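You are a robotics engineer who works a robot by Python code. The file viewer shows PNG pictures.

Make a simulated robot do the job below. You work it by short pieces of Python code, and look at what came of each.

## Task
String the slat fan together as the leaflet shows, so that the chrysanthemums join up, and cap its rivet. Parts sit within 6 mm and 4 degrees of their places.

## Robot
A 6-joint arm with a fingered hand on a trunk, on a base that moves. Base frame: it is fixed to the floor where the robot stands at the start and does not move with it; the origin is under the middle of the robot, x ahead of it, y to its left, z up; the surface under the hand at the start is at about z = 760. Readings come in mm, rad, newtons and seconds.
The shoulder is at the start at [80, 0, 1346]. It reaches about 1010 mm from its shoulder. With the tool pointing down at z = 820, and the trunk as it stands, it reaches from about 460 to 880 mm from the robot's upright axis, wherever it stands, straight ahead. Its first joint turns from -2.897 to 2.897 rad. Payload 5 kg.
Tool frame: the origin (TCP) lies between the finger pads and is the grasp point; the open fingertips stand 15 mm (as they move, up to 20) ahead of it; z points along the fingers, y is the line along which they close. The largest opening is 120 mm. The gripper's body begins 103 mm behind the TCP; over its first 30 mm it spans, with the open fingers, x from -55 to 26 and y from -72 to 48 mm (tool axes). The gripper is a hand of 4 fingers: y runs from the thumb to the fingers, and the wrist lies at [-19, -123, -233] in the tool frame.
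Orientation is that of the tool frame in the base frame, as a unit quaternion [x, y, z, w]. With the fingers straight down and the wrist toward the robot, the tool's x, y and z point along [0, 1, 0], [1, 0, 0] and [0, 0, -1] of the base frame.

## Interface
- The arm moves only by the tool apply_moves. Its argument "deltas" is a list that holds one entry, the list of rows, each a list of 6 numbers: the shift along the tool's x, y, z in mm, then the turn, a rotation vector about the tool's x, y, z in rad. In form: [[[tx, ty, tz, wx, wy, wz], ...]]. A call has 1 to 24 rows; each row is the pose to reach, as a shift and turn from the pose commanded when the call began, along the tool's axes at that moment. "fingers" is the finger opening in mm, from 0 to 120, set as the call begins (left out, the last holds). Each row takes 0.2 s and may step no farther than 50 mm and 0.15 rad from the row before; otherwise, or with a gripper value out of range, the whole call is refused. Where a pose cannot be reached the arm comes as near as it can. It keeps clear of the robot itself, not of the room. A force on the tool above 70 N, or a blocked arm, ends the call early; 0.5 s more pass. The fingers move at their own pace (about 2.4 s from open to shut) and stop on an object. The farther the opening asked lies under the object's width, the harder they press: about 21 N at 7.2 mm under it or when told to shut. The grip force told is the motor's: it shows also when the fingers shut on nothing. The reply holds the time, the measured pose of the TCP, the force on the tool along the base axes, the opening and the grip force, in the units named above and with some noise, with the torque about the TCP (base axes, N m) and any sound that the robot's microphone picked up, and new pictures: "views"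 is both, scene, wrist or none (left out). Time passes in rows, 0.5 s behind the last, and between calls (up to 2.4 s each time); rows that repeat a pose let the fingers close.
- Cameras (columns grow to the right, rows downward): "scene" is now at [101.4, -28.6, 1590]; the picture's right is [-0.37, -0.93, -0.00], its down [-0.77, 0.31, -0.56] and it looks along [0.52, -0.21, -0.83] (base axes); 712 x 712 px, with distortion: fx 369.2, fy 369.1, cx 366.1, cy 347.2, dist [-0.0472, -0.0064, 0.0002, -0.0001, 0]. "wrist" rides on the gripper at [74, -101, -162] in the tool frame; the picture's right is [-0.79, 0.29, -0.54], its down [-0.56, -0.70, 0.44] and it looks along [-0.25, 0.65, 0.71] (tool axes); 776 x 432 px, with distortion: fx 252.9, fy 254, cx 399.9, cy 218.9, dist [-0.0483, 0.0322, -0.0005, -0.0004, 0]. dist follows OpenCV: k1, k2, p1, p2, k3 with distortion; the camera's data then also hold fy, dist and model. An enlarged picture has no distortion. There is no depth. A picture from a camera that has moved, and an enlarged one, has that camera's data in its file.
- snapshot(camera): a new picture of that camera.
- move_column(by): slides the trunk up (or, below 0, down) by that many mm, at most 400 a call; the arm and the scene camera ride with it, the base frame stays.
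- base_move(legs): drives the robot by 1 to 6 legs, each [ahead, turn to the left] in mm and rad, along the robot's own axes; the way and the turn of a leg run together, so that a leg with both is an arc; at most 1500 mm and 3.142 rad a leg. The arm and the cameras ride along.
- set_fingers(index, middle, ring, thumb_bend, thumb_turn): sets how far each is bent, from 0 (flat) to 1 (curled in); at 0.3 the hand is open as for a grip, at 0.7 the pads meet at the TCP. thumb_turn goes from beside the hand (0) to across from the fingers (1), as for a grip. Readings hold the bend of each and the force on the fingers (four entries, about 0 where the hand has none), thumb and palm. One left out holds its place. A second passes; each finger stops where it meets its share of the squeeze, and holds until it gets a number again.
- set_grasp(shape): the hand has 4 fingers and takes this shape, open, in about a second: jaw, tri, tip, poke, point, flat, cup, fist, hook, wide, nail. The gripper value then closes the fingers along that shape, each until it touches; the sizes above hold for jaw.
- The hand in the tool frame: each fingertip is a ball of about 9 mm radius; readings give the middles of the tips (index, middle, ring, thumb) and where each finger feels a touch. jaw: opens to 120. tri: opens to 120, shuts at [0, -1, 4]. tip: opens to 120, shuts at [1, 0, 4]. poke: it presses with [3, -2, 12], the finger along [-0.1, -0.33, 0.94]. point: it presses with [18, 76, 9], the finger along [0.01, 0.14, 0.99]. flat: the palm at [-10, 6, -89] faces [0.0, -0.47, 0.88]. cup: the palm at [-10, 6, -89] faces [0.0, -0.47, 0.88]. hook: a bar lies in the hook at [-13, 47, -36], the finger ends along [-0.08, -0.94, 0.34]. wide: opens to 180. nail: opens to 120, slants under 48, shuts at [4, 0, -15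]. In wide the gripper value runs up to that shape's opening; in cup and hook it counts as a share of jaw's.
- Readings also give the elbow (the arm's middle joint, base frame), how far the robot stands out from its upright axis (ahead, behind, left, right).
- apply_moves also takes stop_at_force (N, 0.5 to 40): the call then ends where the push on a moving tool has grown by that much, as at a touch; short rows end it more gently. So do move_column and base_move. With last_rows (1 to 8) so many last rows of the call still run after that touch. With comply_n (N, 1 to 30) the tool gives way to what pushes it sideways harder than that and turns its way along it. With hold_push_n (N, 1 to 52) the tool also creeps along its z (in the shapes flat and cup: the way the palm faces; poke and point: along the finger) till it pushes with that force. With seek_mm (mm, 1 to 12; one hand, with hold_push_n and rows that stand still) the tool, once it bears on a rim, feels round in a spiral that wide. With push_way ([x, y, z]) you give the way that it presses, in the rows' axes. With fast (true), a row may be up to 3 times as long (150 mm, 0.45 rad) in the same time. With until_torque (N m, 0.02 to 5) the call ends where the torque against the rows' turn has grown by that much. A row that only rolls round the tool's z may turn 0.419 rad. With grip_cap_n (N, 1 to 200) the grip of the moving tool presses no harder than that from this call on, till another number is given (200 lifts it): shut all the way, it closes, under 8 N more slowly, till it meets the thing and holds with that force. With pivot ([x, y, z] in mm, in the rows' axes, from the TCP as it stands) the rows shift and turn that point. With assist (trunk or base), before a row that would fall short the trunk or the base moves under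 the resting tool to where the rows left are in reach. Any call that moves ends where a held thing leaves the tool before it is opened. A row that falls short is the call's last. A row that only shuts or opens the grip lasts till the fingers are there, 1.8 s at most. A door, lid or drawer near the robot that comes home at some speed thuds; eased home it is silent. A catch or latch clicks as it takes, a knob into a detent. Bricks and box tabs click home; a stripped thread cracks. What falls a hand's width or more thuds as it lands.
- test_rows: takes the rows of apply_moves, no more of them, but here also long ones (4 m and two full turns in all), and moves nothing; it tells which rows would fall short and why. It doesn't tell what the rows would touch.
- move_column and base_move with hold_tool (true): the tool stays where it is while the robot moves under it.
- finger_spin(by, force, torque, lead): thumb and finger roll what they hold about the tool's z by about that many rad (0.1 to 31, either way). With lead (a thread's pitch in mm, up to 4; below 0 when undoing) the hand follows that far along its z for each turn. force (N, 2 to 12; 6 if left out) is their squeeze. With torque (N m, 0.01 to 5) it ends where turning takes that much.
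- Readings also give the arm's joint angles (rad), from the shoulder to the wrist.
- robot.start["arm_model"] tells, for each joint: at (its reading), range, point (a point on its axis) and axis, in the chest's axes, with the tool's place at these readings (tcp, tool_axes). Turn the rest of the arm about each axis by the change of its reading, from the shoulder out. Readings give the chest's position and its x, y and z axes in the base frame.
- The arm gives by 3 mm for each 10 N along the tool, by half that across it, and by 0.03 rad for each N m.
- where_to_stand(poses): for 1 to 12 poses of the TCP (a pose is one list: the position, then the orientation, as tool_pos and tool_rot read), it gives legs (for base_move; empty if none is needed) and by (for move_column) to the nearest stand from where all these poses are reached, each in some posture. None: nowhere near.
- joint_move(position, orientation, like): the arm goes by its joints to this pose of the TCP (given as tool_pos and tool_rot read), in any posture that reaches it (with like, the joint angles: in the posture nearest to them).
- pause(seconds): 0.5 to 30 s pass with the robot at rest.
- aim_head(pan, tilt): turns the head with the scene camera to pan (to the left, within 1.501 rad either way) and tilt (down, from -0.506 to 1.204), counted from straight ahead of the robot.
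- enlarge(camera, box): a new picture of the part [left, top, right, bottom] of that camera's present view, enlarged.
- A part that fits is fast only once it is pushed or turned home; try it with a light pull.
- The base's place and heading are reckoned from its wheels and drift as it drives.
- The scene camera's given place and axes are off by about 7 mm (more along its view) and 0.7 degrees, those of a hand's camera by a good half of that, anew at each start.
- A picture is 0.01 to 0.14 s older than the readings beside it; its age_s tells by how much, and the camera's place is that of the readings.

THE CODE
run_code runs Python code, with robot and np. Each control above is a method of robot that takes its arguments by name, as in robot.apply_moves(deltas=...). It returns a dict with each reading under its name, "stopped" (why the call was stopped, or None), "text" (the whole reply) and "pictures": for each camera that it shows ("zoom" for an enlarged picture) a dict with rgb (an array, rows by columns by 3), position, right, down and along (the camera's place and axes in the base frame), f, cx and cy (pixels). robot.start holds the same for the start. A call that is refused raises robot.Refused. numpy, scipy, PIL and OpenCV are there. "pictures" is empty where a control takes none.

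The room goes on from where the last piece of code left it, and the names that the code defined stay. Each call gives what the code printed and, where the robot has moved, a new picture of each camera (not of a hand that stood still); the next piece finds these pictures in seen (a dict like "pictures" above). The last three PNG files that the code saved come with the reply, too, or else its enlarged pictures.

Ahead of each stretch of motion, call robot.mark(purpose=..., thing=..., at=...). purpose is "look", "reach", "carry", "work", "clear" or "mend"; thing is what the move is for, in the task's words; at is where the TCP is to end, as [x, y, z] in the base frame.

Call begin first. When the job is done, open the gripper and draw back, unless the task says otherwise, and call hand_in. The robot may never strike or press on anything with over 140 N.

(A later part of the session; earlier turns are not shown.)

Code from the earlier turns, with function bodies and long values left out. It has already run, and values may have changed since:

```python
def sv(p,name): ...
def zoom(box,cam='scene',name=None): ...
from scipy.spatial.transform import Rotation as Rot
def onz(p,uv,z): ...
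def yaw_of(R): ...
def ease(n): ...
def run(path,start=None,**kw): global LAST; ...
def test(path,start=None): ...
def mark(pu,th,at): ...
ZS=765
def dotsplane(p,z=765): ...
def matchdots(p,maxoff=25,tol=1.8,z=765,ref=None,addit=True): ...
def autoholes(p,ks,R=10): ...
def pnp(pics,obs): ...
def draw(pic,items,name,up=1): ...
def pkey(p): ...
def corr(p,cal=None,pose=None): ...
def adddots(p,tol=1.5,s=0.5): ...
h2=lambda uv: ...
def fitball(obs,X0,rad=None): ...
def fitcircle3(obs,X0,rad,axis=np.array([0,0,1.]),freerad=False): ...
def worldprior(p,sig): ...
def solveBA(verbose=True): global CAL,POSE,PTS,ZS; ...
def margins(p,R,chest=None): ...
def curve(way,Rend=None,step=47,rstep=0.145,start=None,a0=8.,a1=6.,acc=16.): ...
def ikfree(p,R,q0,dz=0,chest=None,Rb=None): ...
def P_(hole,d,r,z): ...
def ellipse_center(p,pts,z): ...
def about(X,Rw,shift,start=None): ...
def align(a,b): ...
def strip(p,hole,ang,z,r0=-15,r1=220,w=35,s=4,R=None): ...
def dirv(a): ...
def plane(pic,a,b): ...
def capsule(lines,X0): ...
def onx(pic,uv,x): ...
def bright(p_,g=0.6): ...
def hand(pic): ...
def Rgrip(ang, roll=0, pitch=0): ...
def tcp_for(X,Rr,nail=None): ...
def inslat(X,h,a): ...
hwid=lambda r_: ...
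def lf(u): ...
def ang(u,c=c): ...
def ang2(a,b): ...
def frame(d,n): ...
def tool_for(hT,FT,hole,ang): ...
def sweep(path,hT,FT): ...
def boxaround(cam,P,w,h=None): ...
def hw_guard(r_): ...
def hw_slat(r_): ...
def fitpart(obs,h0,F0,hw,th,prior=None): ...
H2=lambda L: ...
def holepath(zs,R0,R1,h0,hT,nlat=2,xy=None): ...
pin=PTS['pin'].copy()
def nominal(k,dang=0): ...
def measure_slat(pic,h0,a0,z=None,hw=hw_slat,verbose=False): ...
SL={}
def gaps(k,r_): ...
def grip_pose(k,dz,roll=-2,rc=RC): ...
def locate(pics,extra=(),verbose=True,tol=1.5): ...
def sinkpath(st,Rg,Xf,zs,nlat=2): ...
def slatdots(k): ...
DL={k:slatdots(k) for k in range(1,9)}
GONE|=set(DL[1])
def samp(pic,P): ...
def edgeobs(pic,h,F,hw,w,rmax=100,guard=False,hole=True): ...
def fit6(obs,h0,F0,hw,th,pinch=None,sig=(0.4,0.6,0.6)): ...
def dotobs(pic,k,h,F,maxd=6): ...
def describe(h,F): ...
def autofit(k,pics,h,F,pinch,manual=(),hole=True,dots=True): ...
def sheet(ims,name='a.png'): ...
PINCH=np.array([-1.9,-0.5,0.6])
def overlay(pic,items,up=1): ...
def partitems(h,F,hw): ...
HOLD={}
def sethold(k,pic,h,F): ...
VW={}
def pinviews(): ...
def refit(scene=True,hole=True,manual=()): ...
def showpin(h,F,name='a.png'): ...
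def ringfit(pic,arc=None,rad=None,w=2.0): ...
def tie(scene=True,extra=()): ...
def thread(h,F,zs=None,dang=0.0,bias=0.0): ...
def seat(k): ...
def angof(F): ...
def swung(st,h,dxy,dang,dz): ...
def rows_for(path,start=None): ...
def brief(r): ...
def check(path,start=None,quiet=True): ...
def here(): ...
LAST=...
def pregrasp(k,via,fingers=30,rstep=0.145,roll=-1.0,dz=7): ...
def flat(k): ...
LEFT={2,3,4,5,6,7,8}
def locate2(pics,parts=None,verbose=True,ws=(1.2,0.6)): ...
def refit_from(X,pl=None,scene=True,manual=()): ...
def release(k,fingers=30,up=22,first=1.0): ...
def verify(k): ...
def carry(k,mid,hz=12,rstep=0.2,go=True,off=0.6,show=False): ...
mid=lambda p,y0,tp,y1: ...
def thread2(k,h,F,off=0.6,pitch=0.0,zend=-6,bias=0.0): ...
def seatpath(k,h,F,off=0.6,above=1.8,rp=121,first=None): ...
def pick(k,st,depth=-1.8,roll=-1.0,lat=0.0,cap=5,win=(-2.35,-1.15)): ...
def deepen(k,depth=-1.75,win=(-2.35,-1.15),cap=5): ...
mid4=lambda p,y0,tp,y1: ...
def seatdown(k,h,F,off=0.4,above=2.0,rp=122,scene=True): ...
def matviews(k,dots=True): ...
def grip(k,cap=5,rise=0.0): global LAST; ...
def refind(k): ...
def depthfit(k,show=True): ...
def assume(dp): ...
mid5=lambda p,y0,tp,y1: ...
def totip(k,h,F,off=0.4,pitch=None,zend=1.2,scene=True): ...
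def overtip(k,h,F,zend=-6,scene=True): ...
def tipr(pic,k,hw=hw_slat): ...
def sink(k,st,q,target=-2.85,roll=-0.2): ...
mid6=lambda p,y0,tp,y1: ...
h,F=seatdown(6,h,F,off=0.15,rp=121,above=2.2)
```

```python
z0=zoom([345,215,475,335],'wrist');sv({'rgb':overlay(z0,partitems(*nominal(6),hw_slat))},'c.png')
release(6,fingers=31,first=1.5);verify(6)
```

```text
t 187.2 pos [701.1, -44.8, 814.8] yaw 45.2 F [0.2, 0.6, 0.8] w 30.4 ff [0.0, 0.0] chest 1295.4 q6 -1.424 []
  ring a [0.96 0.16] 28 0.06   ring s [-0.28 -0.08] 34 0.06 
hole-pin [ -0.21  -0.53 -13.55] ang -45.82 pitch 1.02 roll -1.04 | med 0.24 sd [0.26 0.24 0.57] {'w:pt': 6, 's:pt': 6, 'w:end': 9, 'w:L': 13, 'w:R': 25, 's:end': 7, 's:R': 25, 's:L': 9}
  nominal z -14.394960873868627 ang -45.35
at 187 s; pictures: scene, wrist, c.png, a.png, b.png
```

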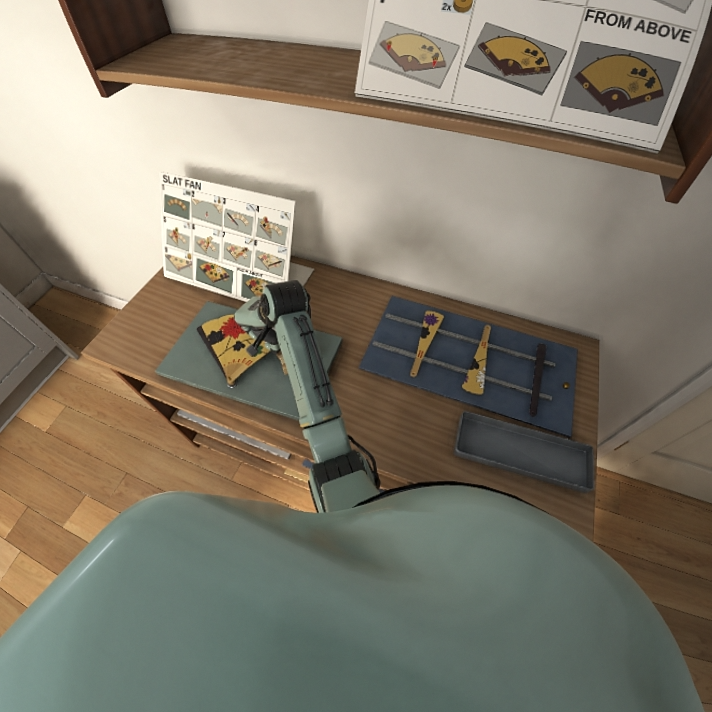

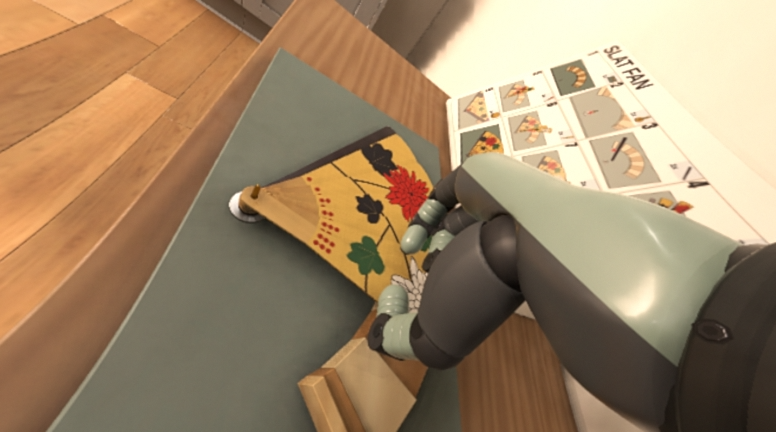

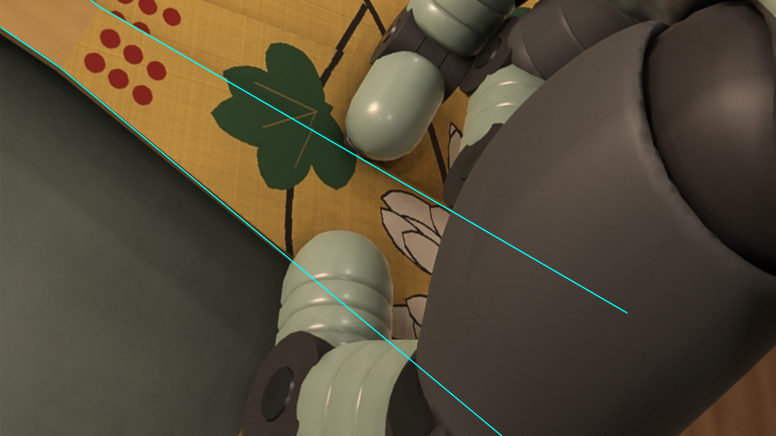

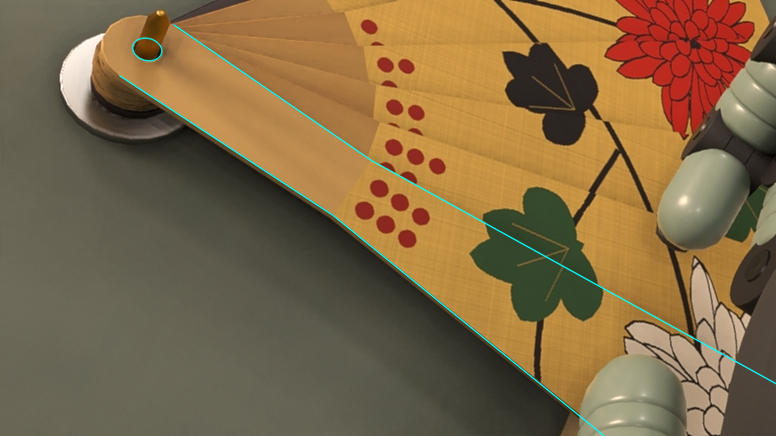

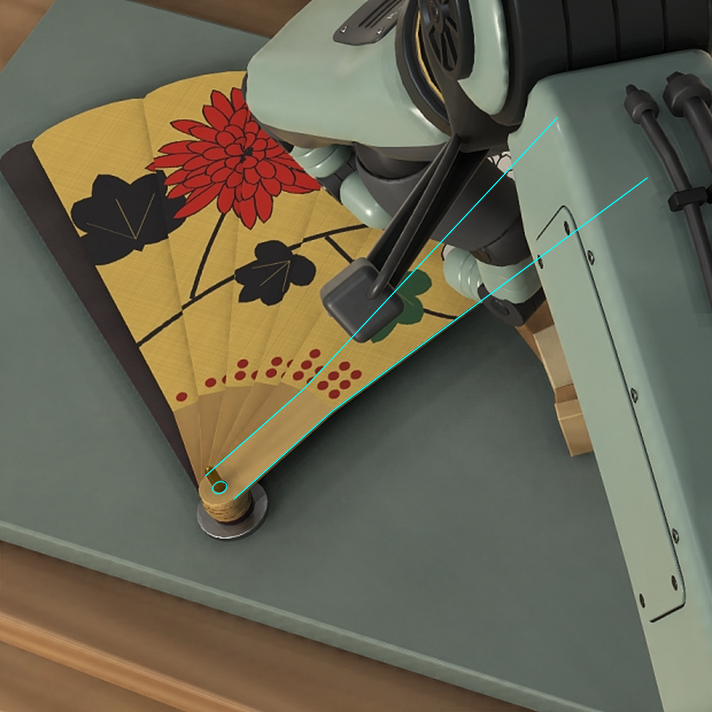

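```python
via=[(685,-85,829,34),(645,-230,830,-10),(615,-400,820,-68),(595,-545,798,-112)]
st=pregrasp(7,via,fingers=31,rstep=0.17,roll=-0.2,dz=7)
q=depthfit(7)
z=zoom(boxaround('scene',pin+150*dirv(-35)+[0,0,-15],90));sv({'rgb':overlay(z,partitems(*nominal(6),hw_slat))},'b.png');sv(z,'c.png')
for k in (4,5,6): print(k,tipr(z,k))
```

```text
20 rows; min margins [121.66   0.11 901.1 ] [19 17  8]
t 191.6 pos [592.6, -571.5, 780.8] yaw -118.8 F [0.3, -0.2, 0.5] w 30.4 ff [0.0, 0.1] chest 1295.4 q6 -1.873 []
[4.0, 25.5, -14.2] [2.7, -25.9, -15.9]
w n 14 corr [ 1.66  1.22  0.04 -0.92  1.22 -0.15] rms 0.14
  edges 159 corr [ 1.95  0.51  0.38 -5.51  0.34  0.08] med 0.11
  nail mid [124.75   1.37   7.75] yaw err -0.12 roll -0.48
hole-pin [  83.67 -664.83  -34.3 ] ang 151.42 pitch -0.23 roll 0.05 | med 0.15 sd [0.08 0.15 0.26] {'w:pt': 14, 'w:hole': 20, 'w:end': 9, 'w:L': 39, 'w:R': 32}
  pinch by slat fit [125.31   1.6    7.08]
4 [209.   209.75 210.2  195.   209.1 ]
5 [209.15 210.1  210.35 210.15 209.65]
6 [209.2  210.   205.55 198.9  209.5 ]
at 192 s; pictures: scene, wrist, a.png, b.png, c.png
```

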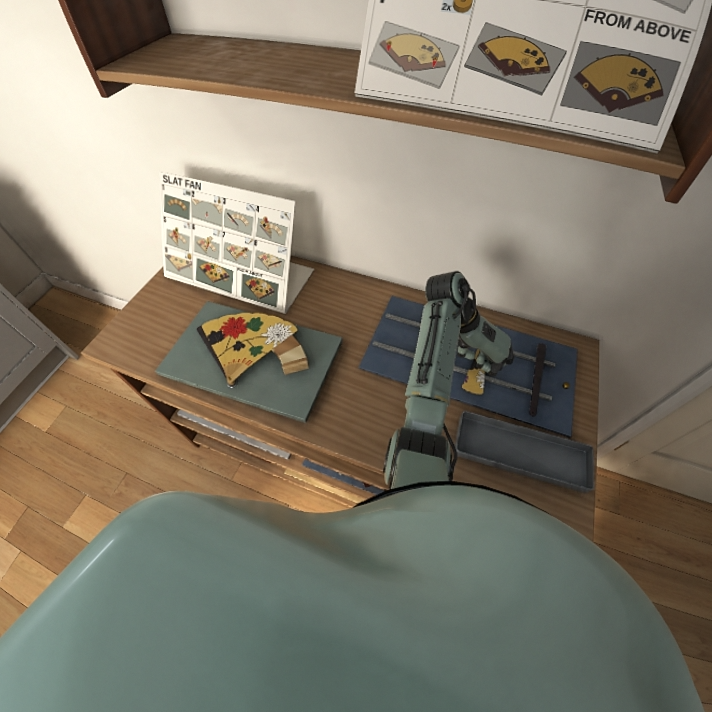

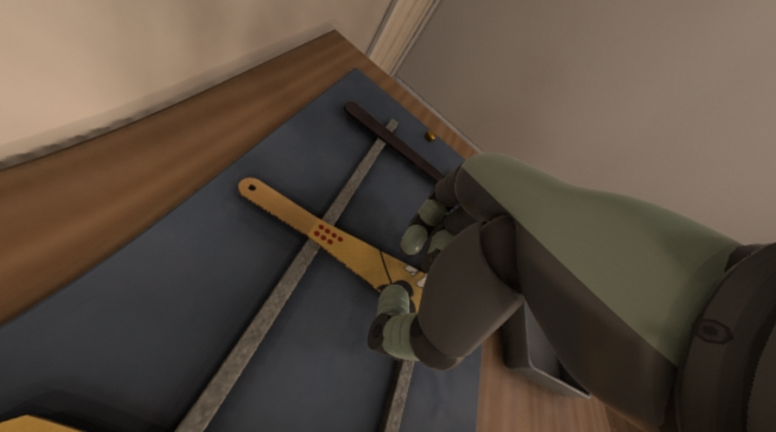

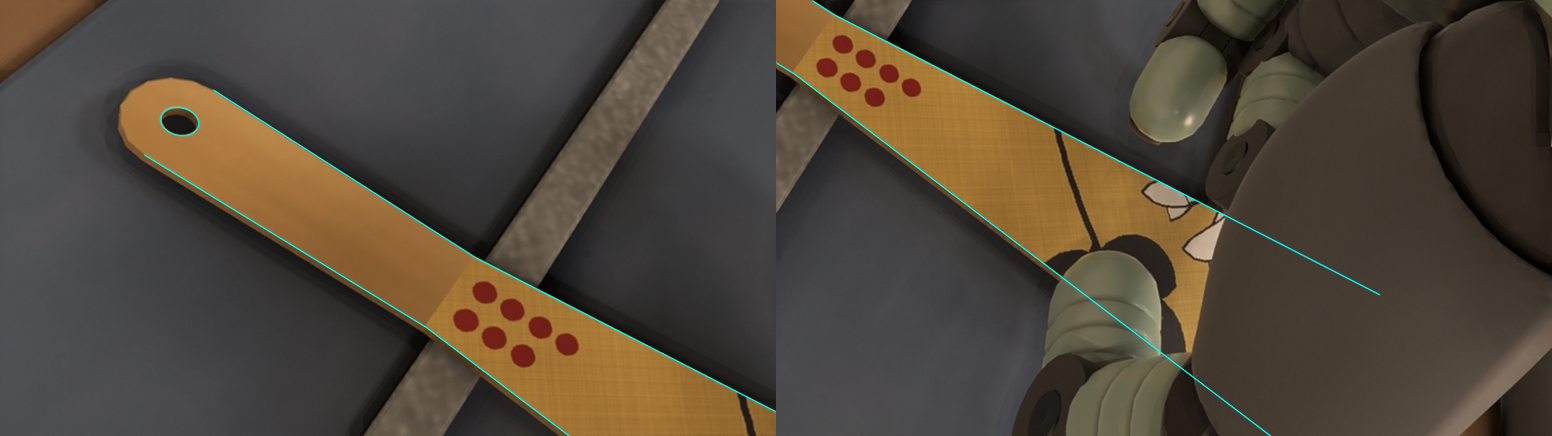

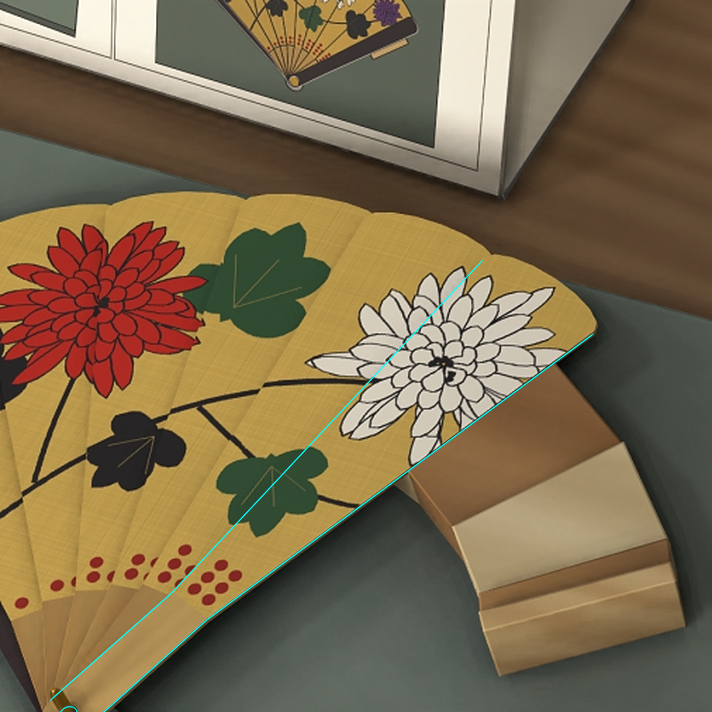

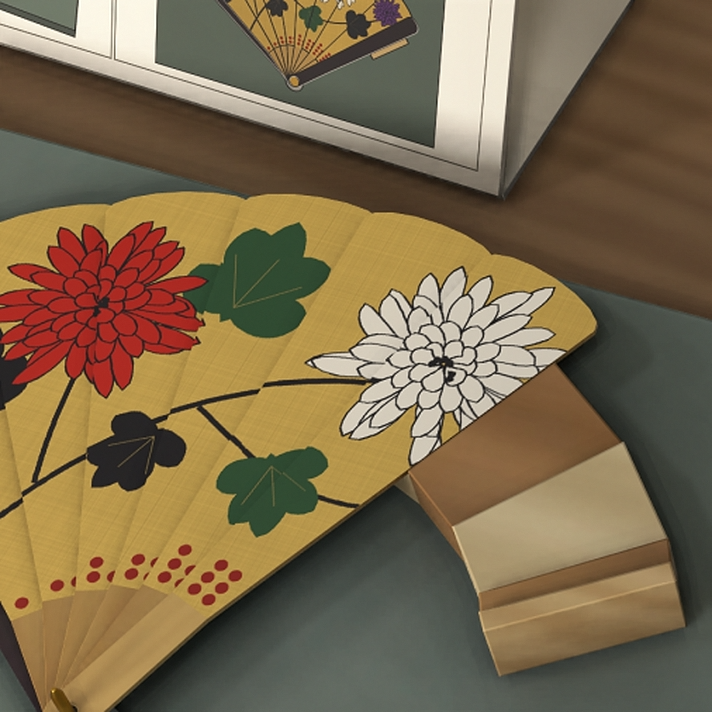

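```python
st,q=sink(7,st,q,target=-3.0,roll=-0.4)
if -3.15<q[2]<-2.3 and abs(q[1])<1.6: st=grip(7)
```

```text
map depth aim -2.333599509556713
t 193.1 pos [596.6, -571.9, 769.9] yaw -118.7 F [0.1, -0.4, 0.2] w 30.4 ff [0.0, 0.0] chest 1295.4 q6 -1.847 []
  edges 152 corr [ 0.61  2.    1.73 -0.27 -0.02 -0.88] med 0.10
  nail mid [120.56  -0.06  -2.03] yaw err -0.04 roll -0.14
hole-pin [  83.66 -664.75  -34.3 ] ang 151.46 pitch -0.25 roll 0.16 | med 0.17 sd [0.08 0.15 0.25] {'w:pt': 14, 'w:hole': 20, 'w:end': 9, 'w:L': 37, 'w:R': 35}
  pinch by slat fit [121.12   0.15  -2.68]
t 194.2 pos [596.6, -571.8, 769.9] yaw -118.7 F [-0.4, 0.9, 1.4] w 23.0 ff [3.6, 8.6] chest 1295.4 q6 -1.847 ['mean force: [-0.06, 0.08, 0.43]', 'touch: [[-2.8, 13.9, -6.8], -, -, [5.2, -17.6, -8.2]]']
[3.9, 21.5, -13.5] [3.3, -22.9, -16.1]
  edges 9 corr [ 0.08 -0.16  0.23  0.12  0.12  0.04] med 0.04
  nail mid [118.48   0.32  -0.26] yaw err -0.07 roll -0.11
hole-pin [  85.18 -665.52  -30.49] ang 151.08 pitch -1.71 roll 0.47 | med 0.19 sd [0.08 0.16 0.27] {'w:pt': 14, 'w:hole': 20, 'w:end': 9, 'w:L': 37, 'w:R': 35}
  in hand [118.85  -1.58  -4.03] pinch [120.82   1.38  -1.66]
at 194 s; pictures: scene, wrist, a.png
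```

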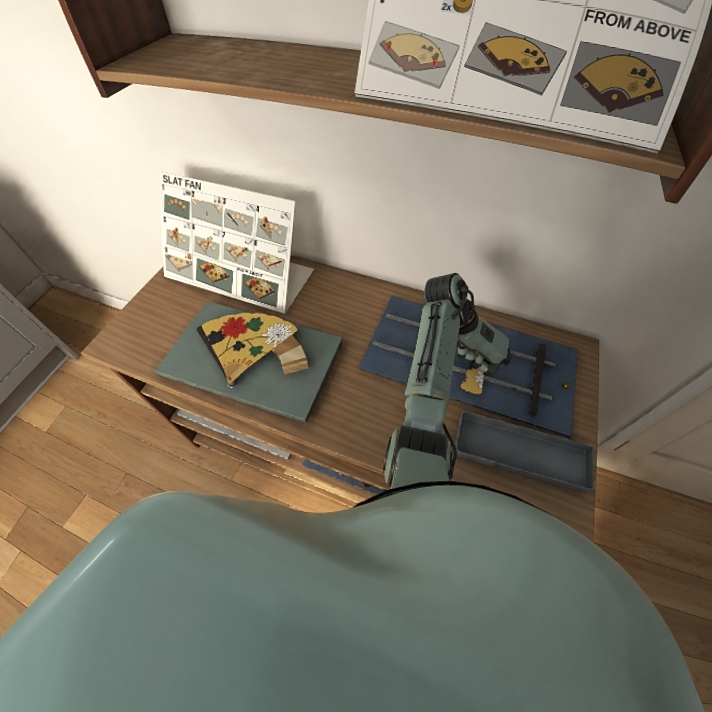

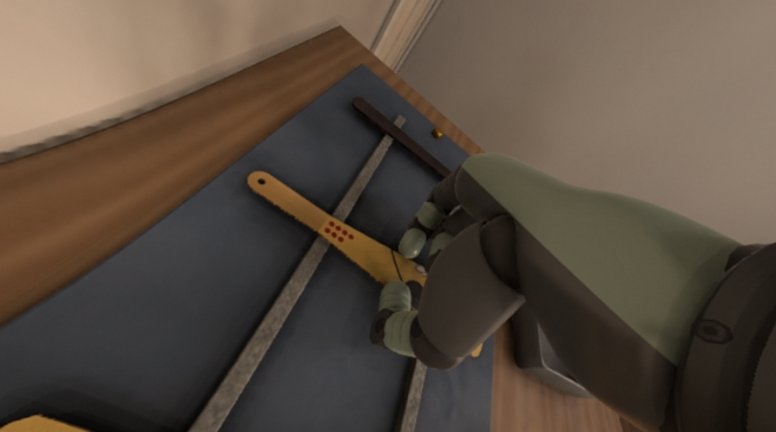

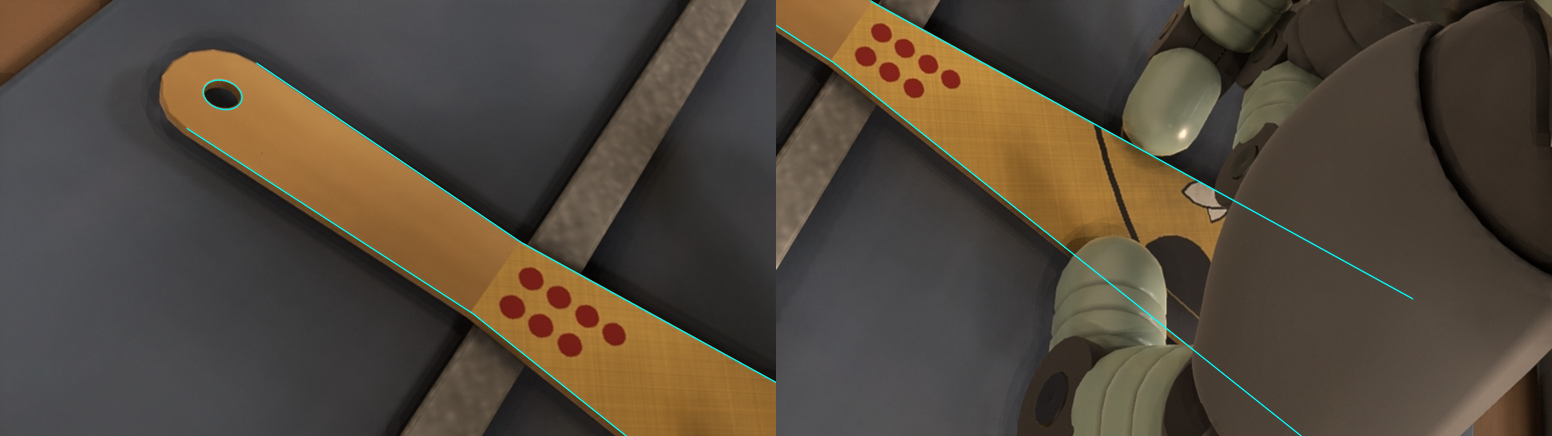

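```python
st=here();p,R=st
path=[(p+[0,0,d],R) for d in (5,12,17)]
mark('carry','slat 7',path[-1][0]);run(path,start=st)
def inhand(k,guess=(0,)):
    VW['f']=zoom([345,215,475,335],'wrist');VW['h']=zoom([225,140,385,260],'wrist');p,R=hand(VW['f']);hw=hw_slat if 1<=k<=8 else hw_guard
    for g in guess:
        Ry=Rot.from_rotvec(np.radians(-g)*HOLD['FT'][:,1]).as_matrix();hT=PINCH+Ry@(HOLD['hT']-PINCH);FT=Ry@HOLD['FT']
        h,F=autofit(k,[VW['h'],VW['f']],p+R@hT,R@FT,(p+R@PINCH,HOLD['pl']));print('  in hand',R.T@(h-p),'pinch',F.T@(p+R@PINCH-h))
    sheet([overlay(VW['h'],partitems(h,F,hw)),overlay(VW['f'],partitems(h,F,hw))]);return h,F
HOLD['pl']=np.array([120.8,1.0,-2.6])
h,F=inhand(7,(-8,-4))
```

```text
t 195.4 pos [597.2, -571.2, 783.8] yaw -118.7 F [-0.4, 0.2, 0.5] w 11.5 ff [0.1, 0.0] chest 1295.4 q6 -1.874 ['stopped in row 3: the held thing left the tool; the commanded pose is now the measured one']
hole-pin [  86.58 -659.05   -0.55] ang 153.92 pitch -9.52 roll 0.34 | med 0.17 sd [ 2.4  13.61 19.87] {'w:R': 4}
  in hand [116.73  -6.98 -21.4 ] pinch [120.79   0.87  -2.68]
hole-pin [  86.45 -660.31   -2.92] ang 153.32 pitch -8.40 roll -1.05 | med 0.02 sd [ 2.82 13.34 20.02] {'w:R': 2}
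  in hand [117.21  -5.8  -19.03] pinch [120.8   1.   -2.6]
at 195 s; pictures: scene, wrist, a.png
```

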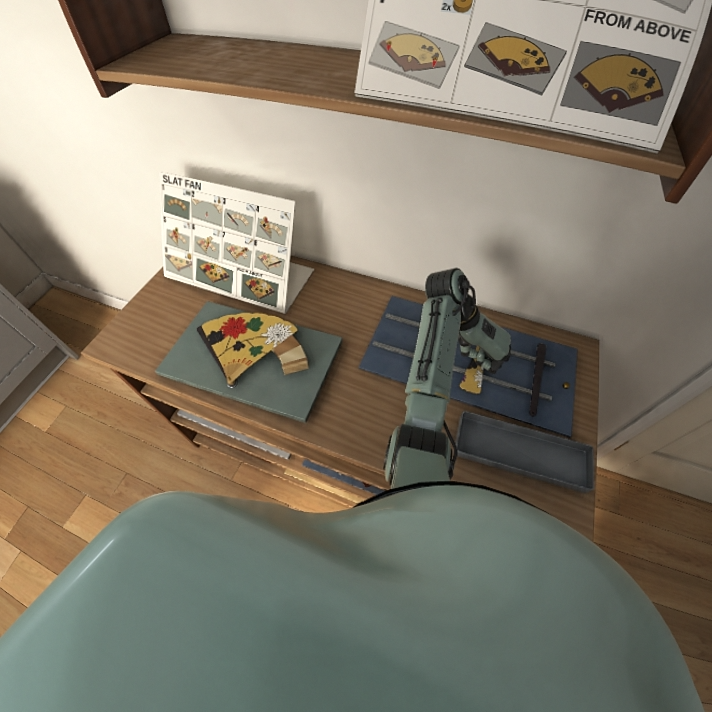

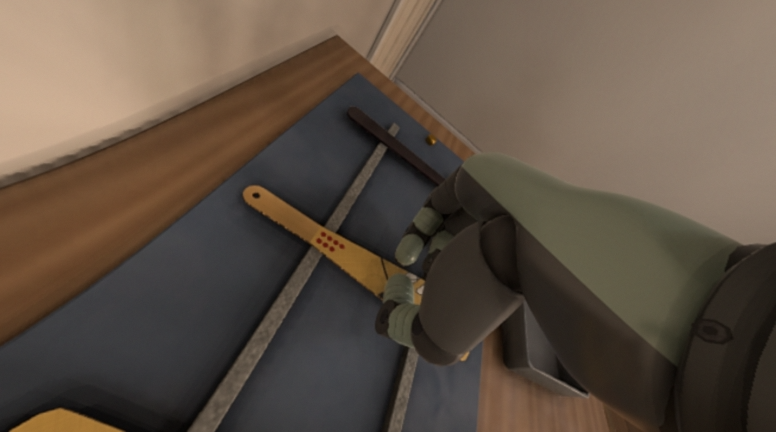

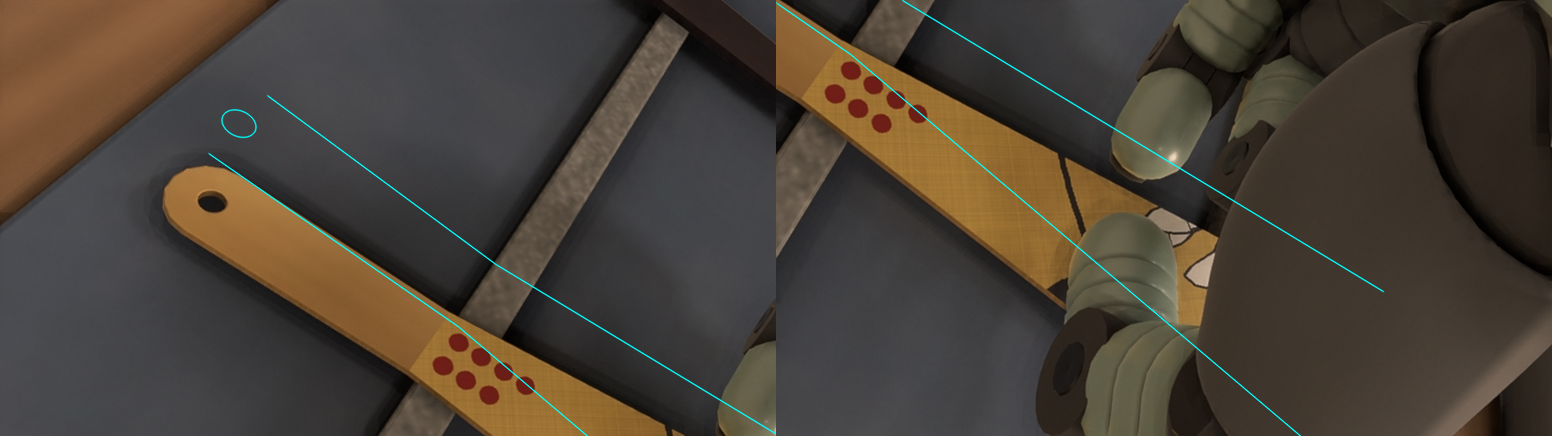

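```python
def findflat(k,uvh,uvd):
    X=onz(corr(VW['h']),uvh,ZS);Y=onz(corr(VW['h']),uvd,ZS);a=np.degrees(np.arctan2(*(Y-X)[1::-1]))
    SL[k]=(X,a);h,F=autofit(k,[VW['h'],VW['f']],*flat(k),None)
    c=corr(VW['h'])['position'];P=[c+(X-c)*(ZS-c[2])/(X[2]-c[2]) for X in (h,h+110*F[:,0])]
    SL[k]=(P[0],np.degrees(np.arctan2(*(P[1]-P[0])[1::-1])));print(SL[k],h)
old=SL[7];findflat(7,(211,202),(473,370));print('moved',inslat(SL[7][0]+121*dirv(SL[7][1]),*old))
sheet([overlay(VW['h'],partitems(*flat(7),hw_slat)),overlay(VW['f'],partitems(*flat(7),hw_slat))])
```

```text
hole-pin [  87.1  -663.34  -33.37] ang 150.48 pitch -0.39 roll 0.34 | med 0.14 sd [0.1  0.18 0.34] {'w:pt': 14, 'w:hole': 20, 'w:end': 9, 'w:L': 42, 'w:R': 30}
(array([ 701.08, -626.76,  772.96]), np.float64(150.25984222695135)) [ 701.15 -625.76  774.57]
moved [118.58  -4.63   0.  ]
at 195 s; pictures: a.png
```

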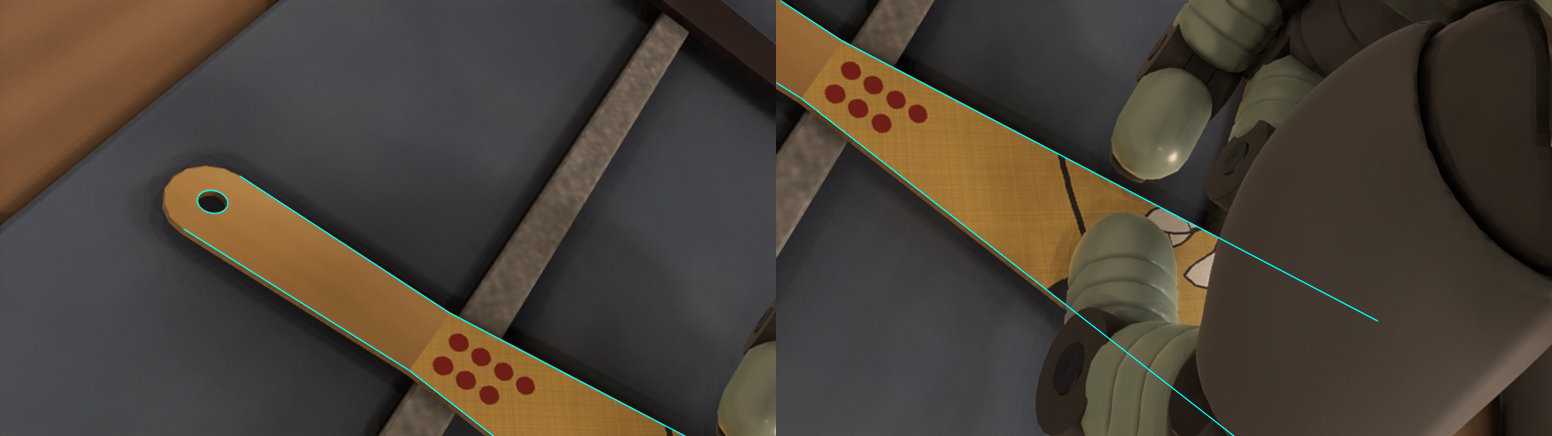

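```python
def sinkfit(k,target=-2.55,roll=-1.3,rp=121.3,fingers=None,purpose='reach',hold=0):
    VW['f']=zoom([345,215,475,335],'wrist');VW['h']=zoom([225,160,375,260],'wrist');st=hand(VW['f']);p,R=st
    h,F=autofit(k,[VW['h'],VW['f']],*flat(k),None);a=np.degrees(np.arctan2(F[1,0],F[0,0]));X0=p+R@PINCH;q=F.T@(X0-h);print('  now',q)
    Rg=Rgrip(a,roll);w=Rot.from_matrix(R.T@Rg).as_rotvec();Xf=h+F@np.array([rp,0.4,target]);z0=q[2]
    zs=([z0-1.5,(z0+1)/2,2.6] if z0>7.5 else [z0-1.2,2.6] if z0>4.5 else [z0-0.4,min(z0-0.8,2.2)]);nl=len(zs);zs+=[0.2,target+0.9,target];path=[]
    for i,z in enumerate(zs):
        t=min(1,(i+1)/nl);Ri=R@Rot.from_rotvec(t*w).as_matrix();X=np.r_[X0[:2]+t*(Xf-X0)[:2],Xf[2]+z-target];path.append((X-Ri@PINCH,Ri))
    mark(purpose,'slat %d'%k,path[-1][0]);run(path,start=st,stop_at_force=2.5,**({} if fingers is None else dict(fingers=fingers)))
    q=depthfit(k);print('  roll',np.degrees(np.arcsin(hand(VW['f'])[1][2,1])));return q
q=sinkfit(7,fingers=31,purpose='mend')
```

```text
hole-pin [  87.09 -663.28  -33.39] ang 150.48 pitch -0.38 roll 0.36 | med 0.14 sd [0.08 0.15 0.28] {'w:pt': 14, 'w:hole': 20, 'w:end': 9, 'w:L': 42, 'w:R': 30}
  now [121.     4.62  11.2 ]
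t 197.2 pos [598.2, -567.1, 770.0] yaw -119.3 F [0.3, -1.2, -0.8] w 30.5 ff [0.0, 0.0] chest 1295.4 q6 -1.859 []
hole-pin [  84.97 -664.64  -34.1 ] ang 150.47 pitch -0.26 roll 0.24 | med 0.17 sd [0.08 0.15 0.26] {'w:pt': 14, 'w:hole': 20, 'w:end': 9, 'w:L': 37, 'w:R': 35}
  pinch by slat fit [121.37   0.62  -2.73]
  roll -0.9389178173109893
at 197 s; pictures: scene, wrist, a.png
```

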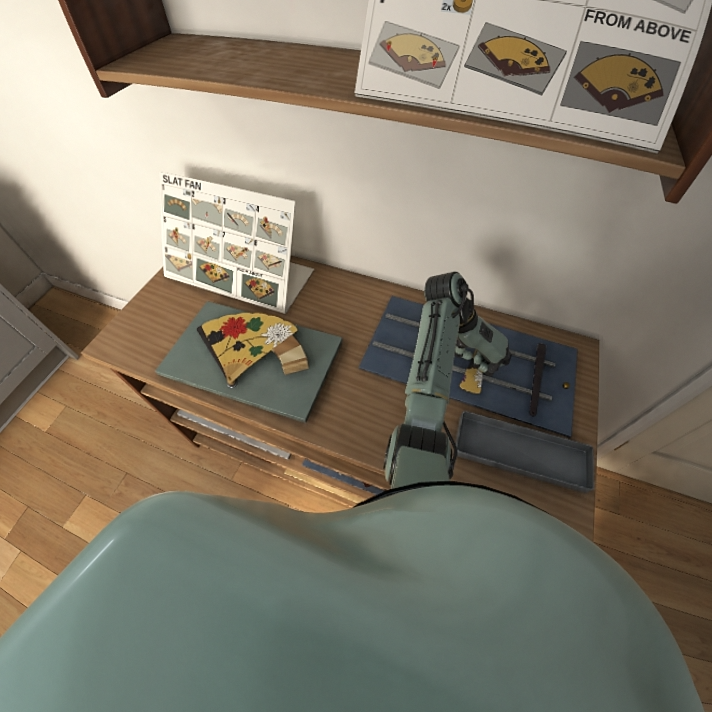

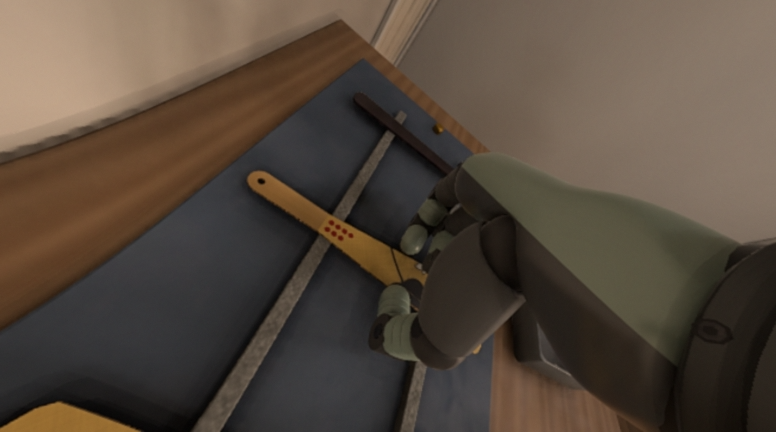

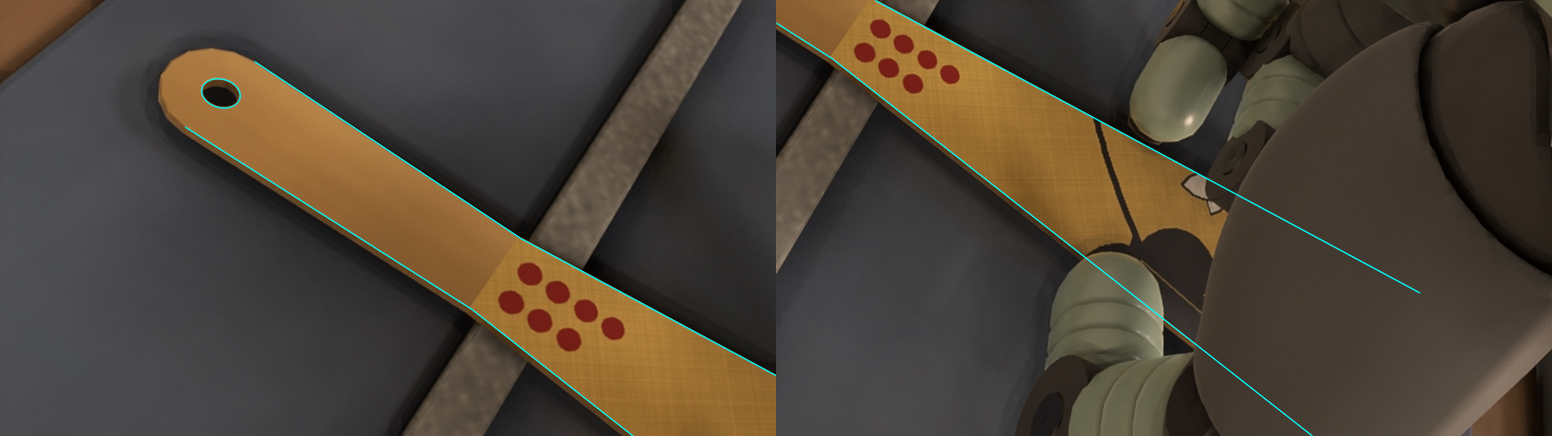

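```python
def grip2(k,cap=5,pl=None):
    global LAST
    LAST=robot.apply_moves(deltas=[[[0]*6]],fingers=0,grip_cap_n=cap);brief(LAST);print(LAST['fingertips'][0],LAST['fingertips'][3])
    GONE.update(DL[k]);LEFT.discard(k)
    VW['f']=zoom([345,215,475,335],'wrist');VW['h']=zoom([225,160,375,260],'wrist');p,R=hand(VW['f'])
    h,F=autofit(k,[VW['h'],VW['f']],*flat(k),None)
    sethold(k,VW['h'],h,F);print('  in hand',HOLD['hT'],'pinch',HOLD['pl'])
    sheet([overlay(VW['h'],partitems(h,F,hw_slat)),overlay(VW['f'],partitems(h,F,hw_slat))])
grip2(7)
```

```text
t 198.3 pos [598.2, -567.1, 770.2] yaw -119.3 F [0.3, -0.1, 0.5] w 25.9 ff [3.7, 3.8] chest 1295.4 q6 -1.859 ['mean force: [0.25, -0.1, 0.45]', 'touch: [[-2.3, 15.6, -7.2], -, -, [-1.8, -17.0, -5.7]]']
[3.9, 21.6, -15.0] [3.2, -23.3, -15.8]
hole-pin [  84.72 -665.72  -34.15] ang 149.79 pitch -0.10 roll 0.77 | med 0.17 sd [0.08 0.15 0.25] {'w:pt': 14, 'w:hole': 20, 'w:end': 9, 'w:L': 36, 'w:R': 35}
  in hand [119.79   0.16  -2.7 ] pinch [121.7    1.05  -2.83]
at 198 s; pictures: scene, wrist, a.png
```

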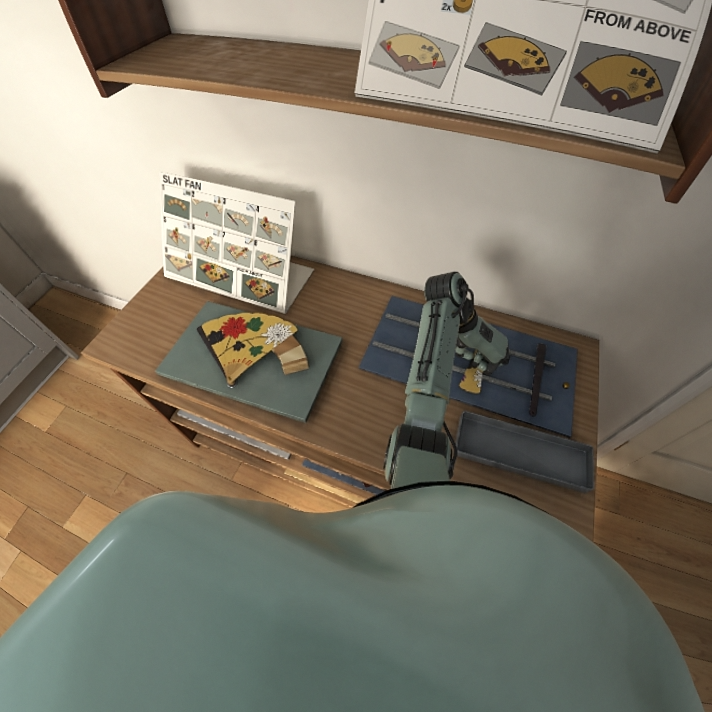

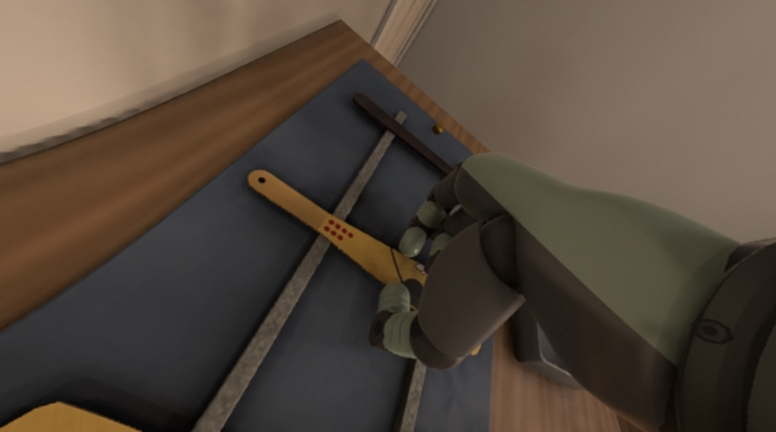

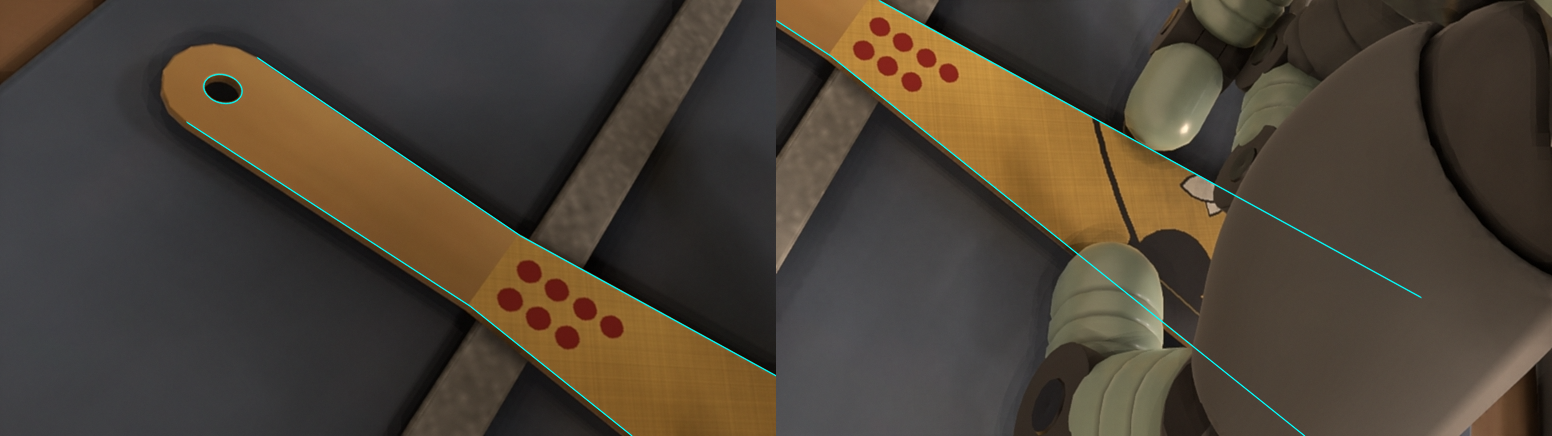

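```python
assume(-3)
mid7=lambda p,y0,tp,y1:[(p[0]+4,p[1]+30,p[2]+42,y0+13),(615,-390,827,-60),(645,-240,832,-8),(668,-120,830,24)]
r=carry(7,mid7,hz=10,rstep=0.16,off=0.1)
if r: h,F=r
```

```text
assumed [119.45  -0.03  -9.06]
21 rows; min margins [118.46   0.1  902.78] [ 0  1 11]
t 202.9 pos [684.2, -63.3, 817.9] yaw 32.6 F [-1.1, -0.7, -0.4] w 25.9 ff [3.7, 3.8] chest 1295.4 q6 -1.457 ['touch: [[-2.2, 16.0, -6.5], -, -, [-2.4, -17.1, -6.3]]']
  ring a [0.46 0.8 ] 31 0.04   ring s [-0.17 -0.06] 35 0.05 
hole-pin [ 3.39 -0.55 17.08] ang -57.96 pitch -1.57 roll 0.04 | med 0.29 sd [0.11 0.1  0.21] {'w:pt': 7, 's:pt': 4, 'w:hole': 40, 'w:end': 18, 'w:L': 24, 'w:R': 35, 's:hole': 18, 's:end': 8, 's:L': 16, 's:R': 25}
  in hand [119.38  -1.18 -11.89] was [119.45  -0.03  -9.06] pinch [121.88   1.34  -2.94]
scene crop origin 0 113 pred pin w [404.44 178.11] s [252.73 413.37]
at 203 s; pictures: scene, wrist, a.png
```

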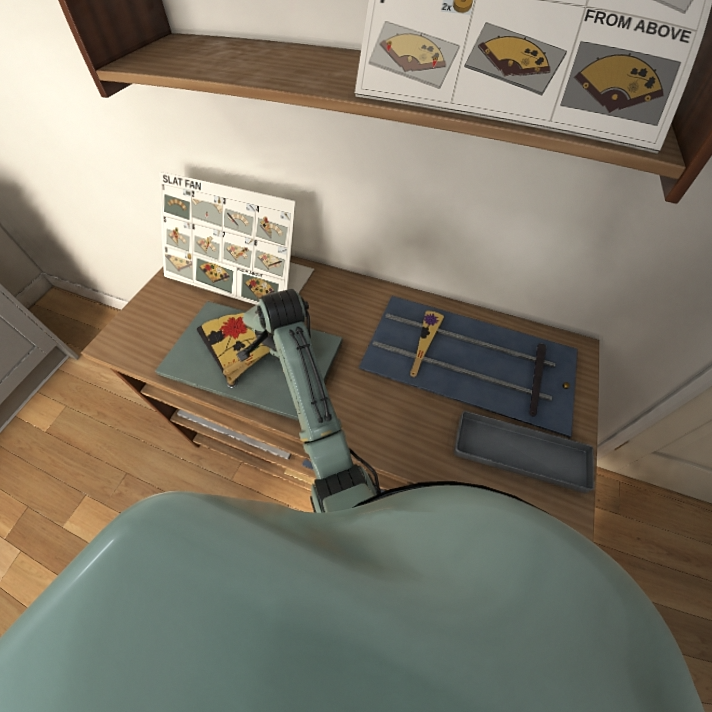

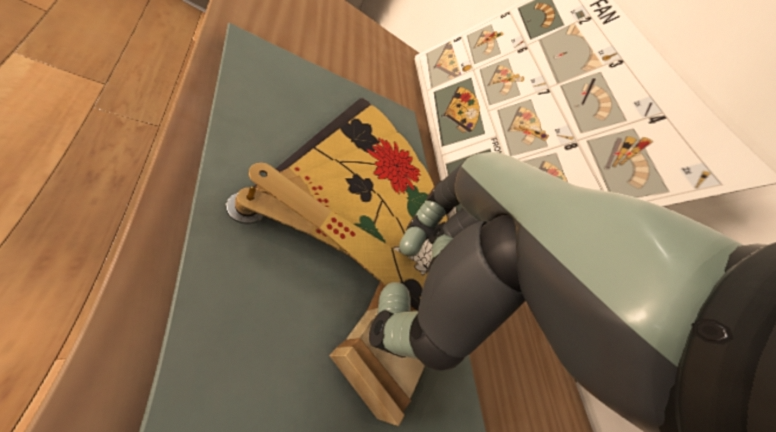

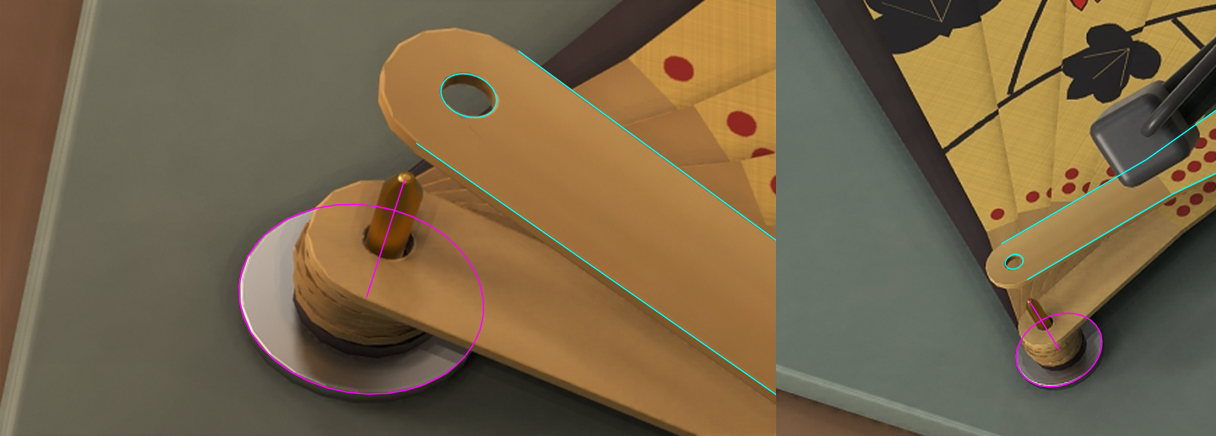

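```python
h,F=totip(7,h,F,off=0.2,pitch=0.2,zend=1.6)
zs_=zoom([320,290,440,432],'wrist');VW['stop']=zs_;sv(zs_,'b.png')
```

```text
t 204.2 pos [679.1, -60.9, 804.5] yaw 32.4 F [-0.2, 0.3, 0.0] w 25.9 ff [3.8, 3.7] chest 1295.4 q6 -1.424 ['touch: [[-1.5, 16.1, -6.9], -, -, [-3.0, -17.1, -5.9]]']
  ring a [0.29 1.54] 31 0.05   ring s [-0.21 -0.07] 35 0.05 
hole-pin [-0.77  0.17  1.61] ang -58.21 pitch 0.05 roll -0.26 | med 0.28 sd [0.11 0.1  0.22] {'w:pt': 7, 's:pt': 4, 'w:hole': 40, 'w:end': 16, 'w:L': 35, 'w:R': 34, 's:hole': 20, 's:end': 7, 's:L': 15, 's:R': 25}
  in hand [119.37  -1.07 -12.22] was [119.38  -1.18 -11.89] pinch [121.9    1.53  -3.24]
scene crop origin 0 113 pred pin w [406.85 174.2 ] s [252.36 413.42]
at 204 s; pictures: scene, wrist, a.png, b.png
```

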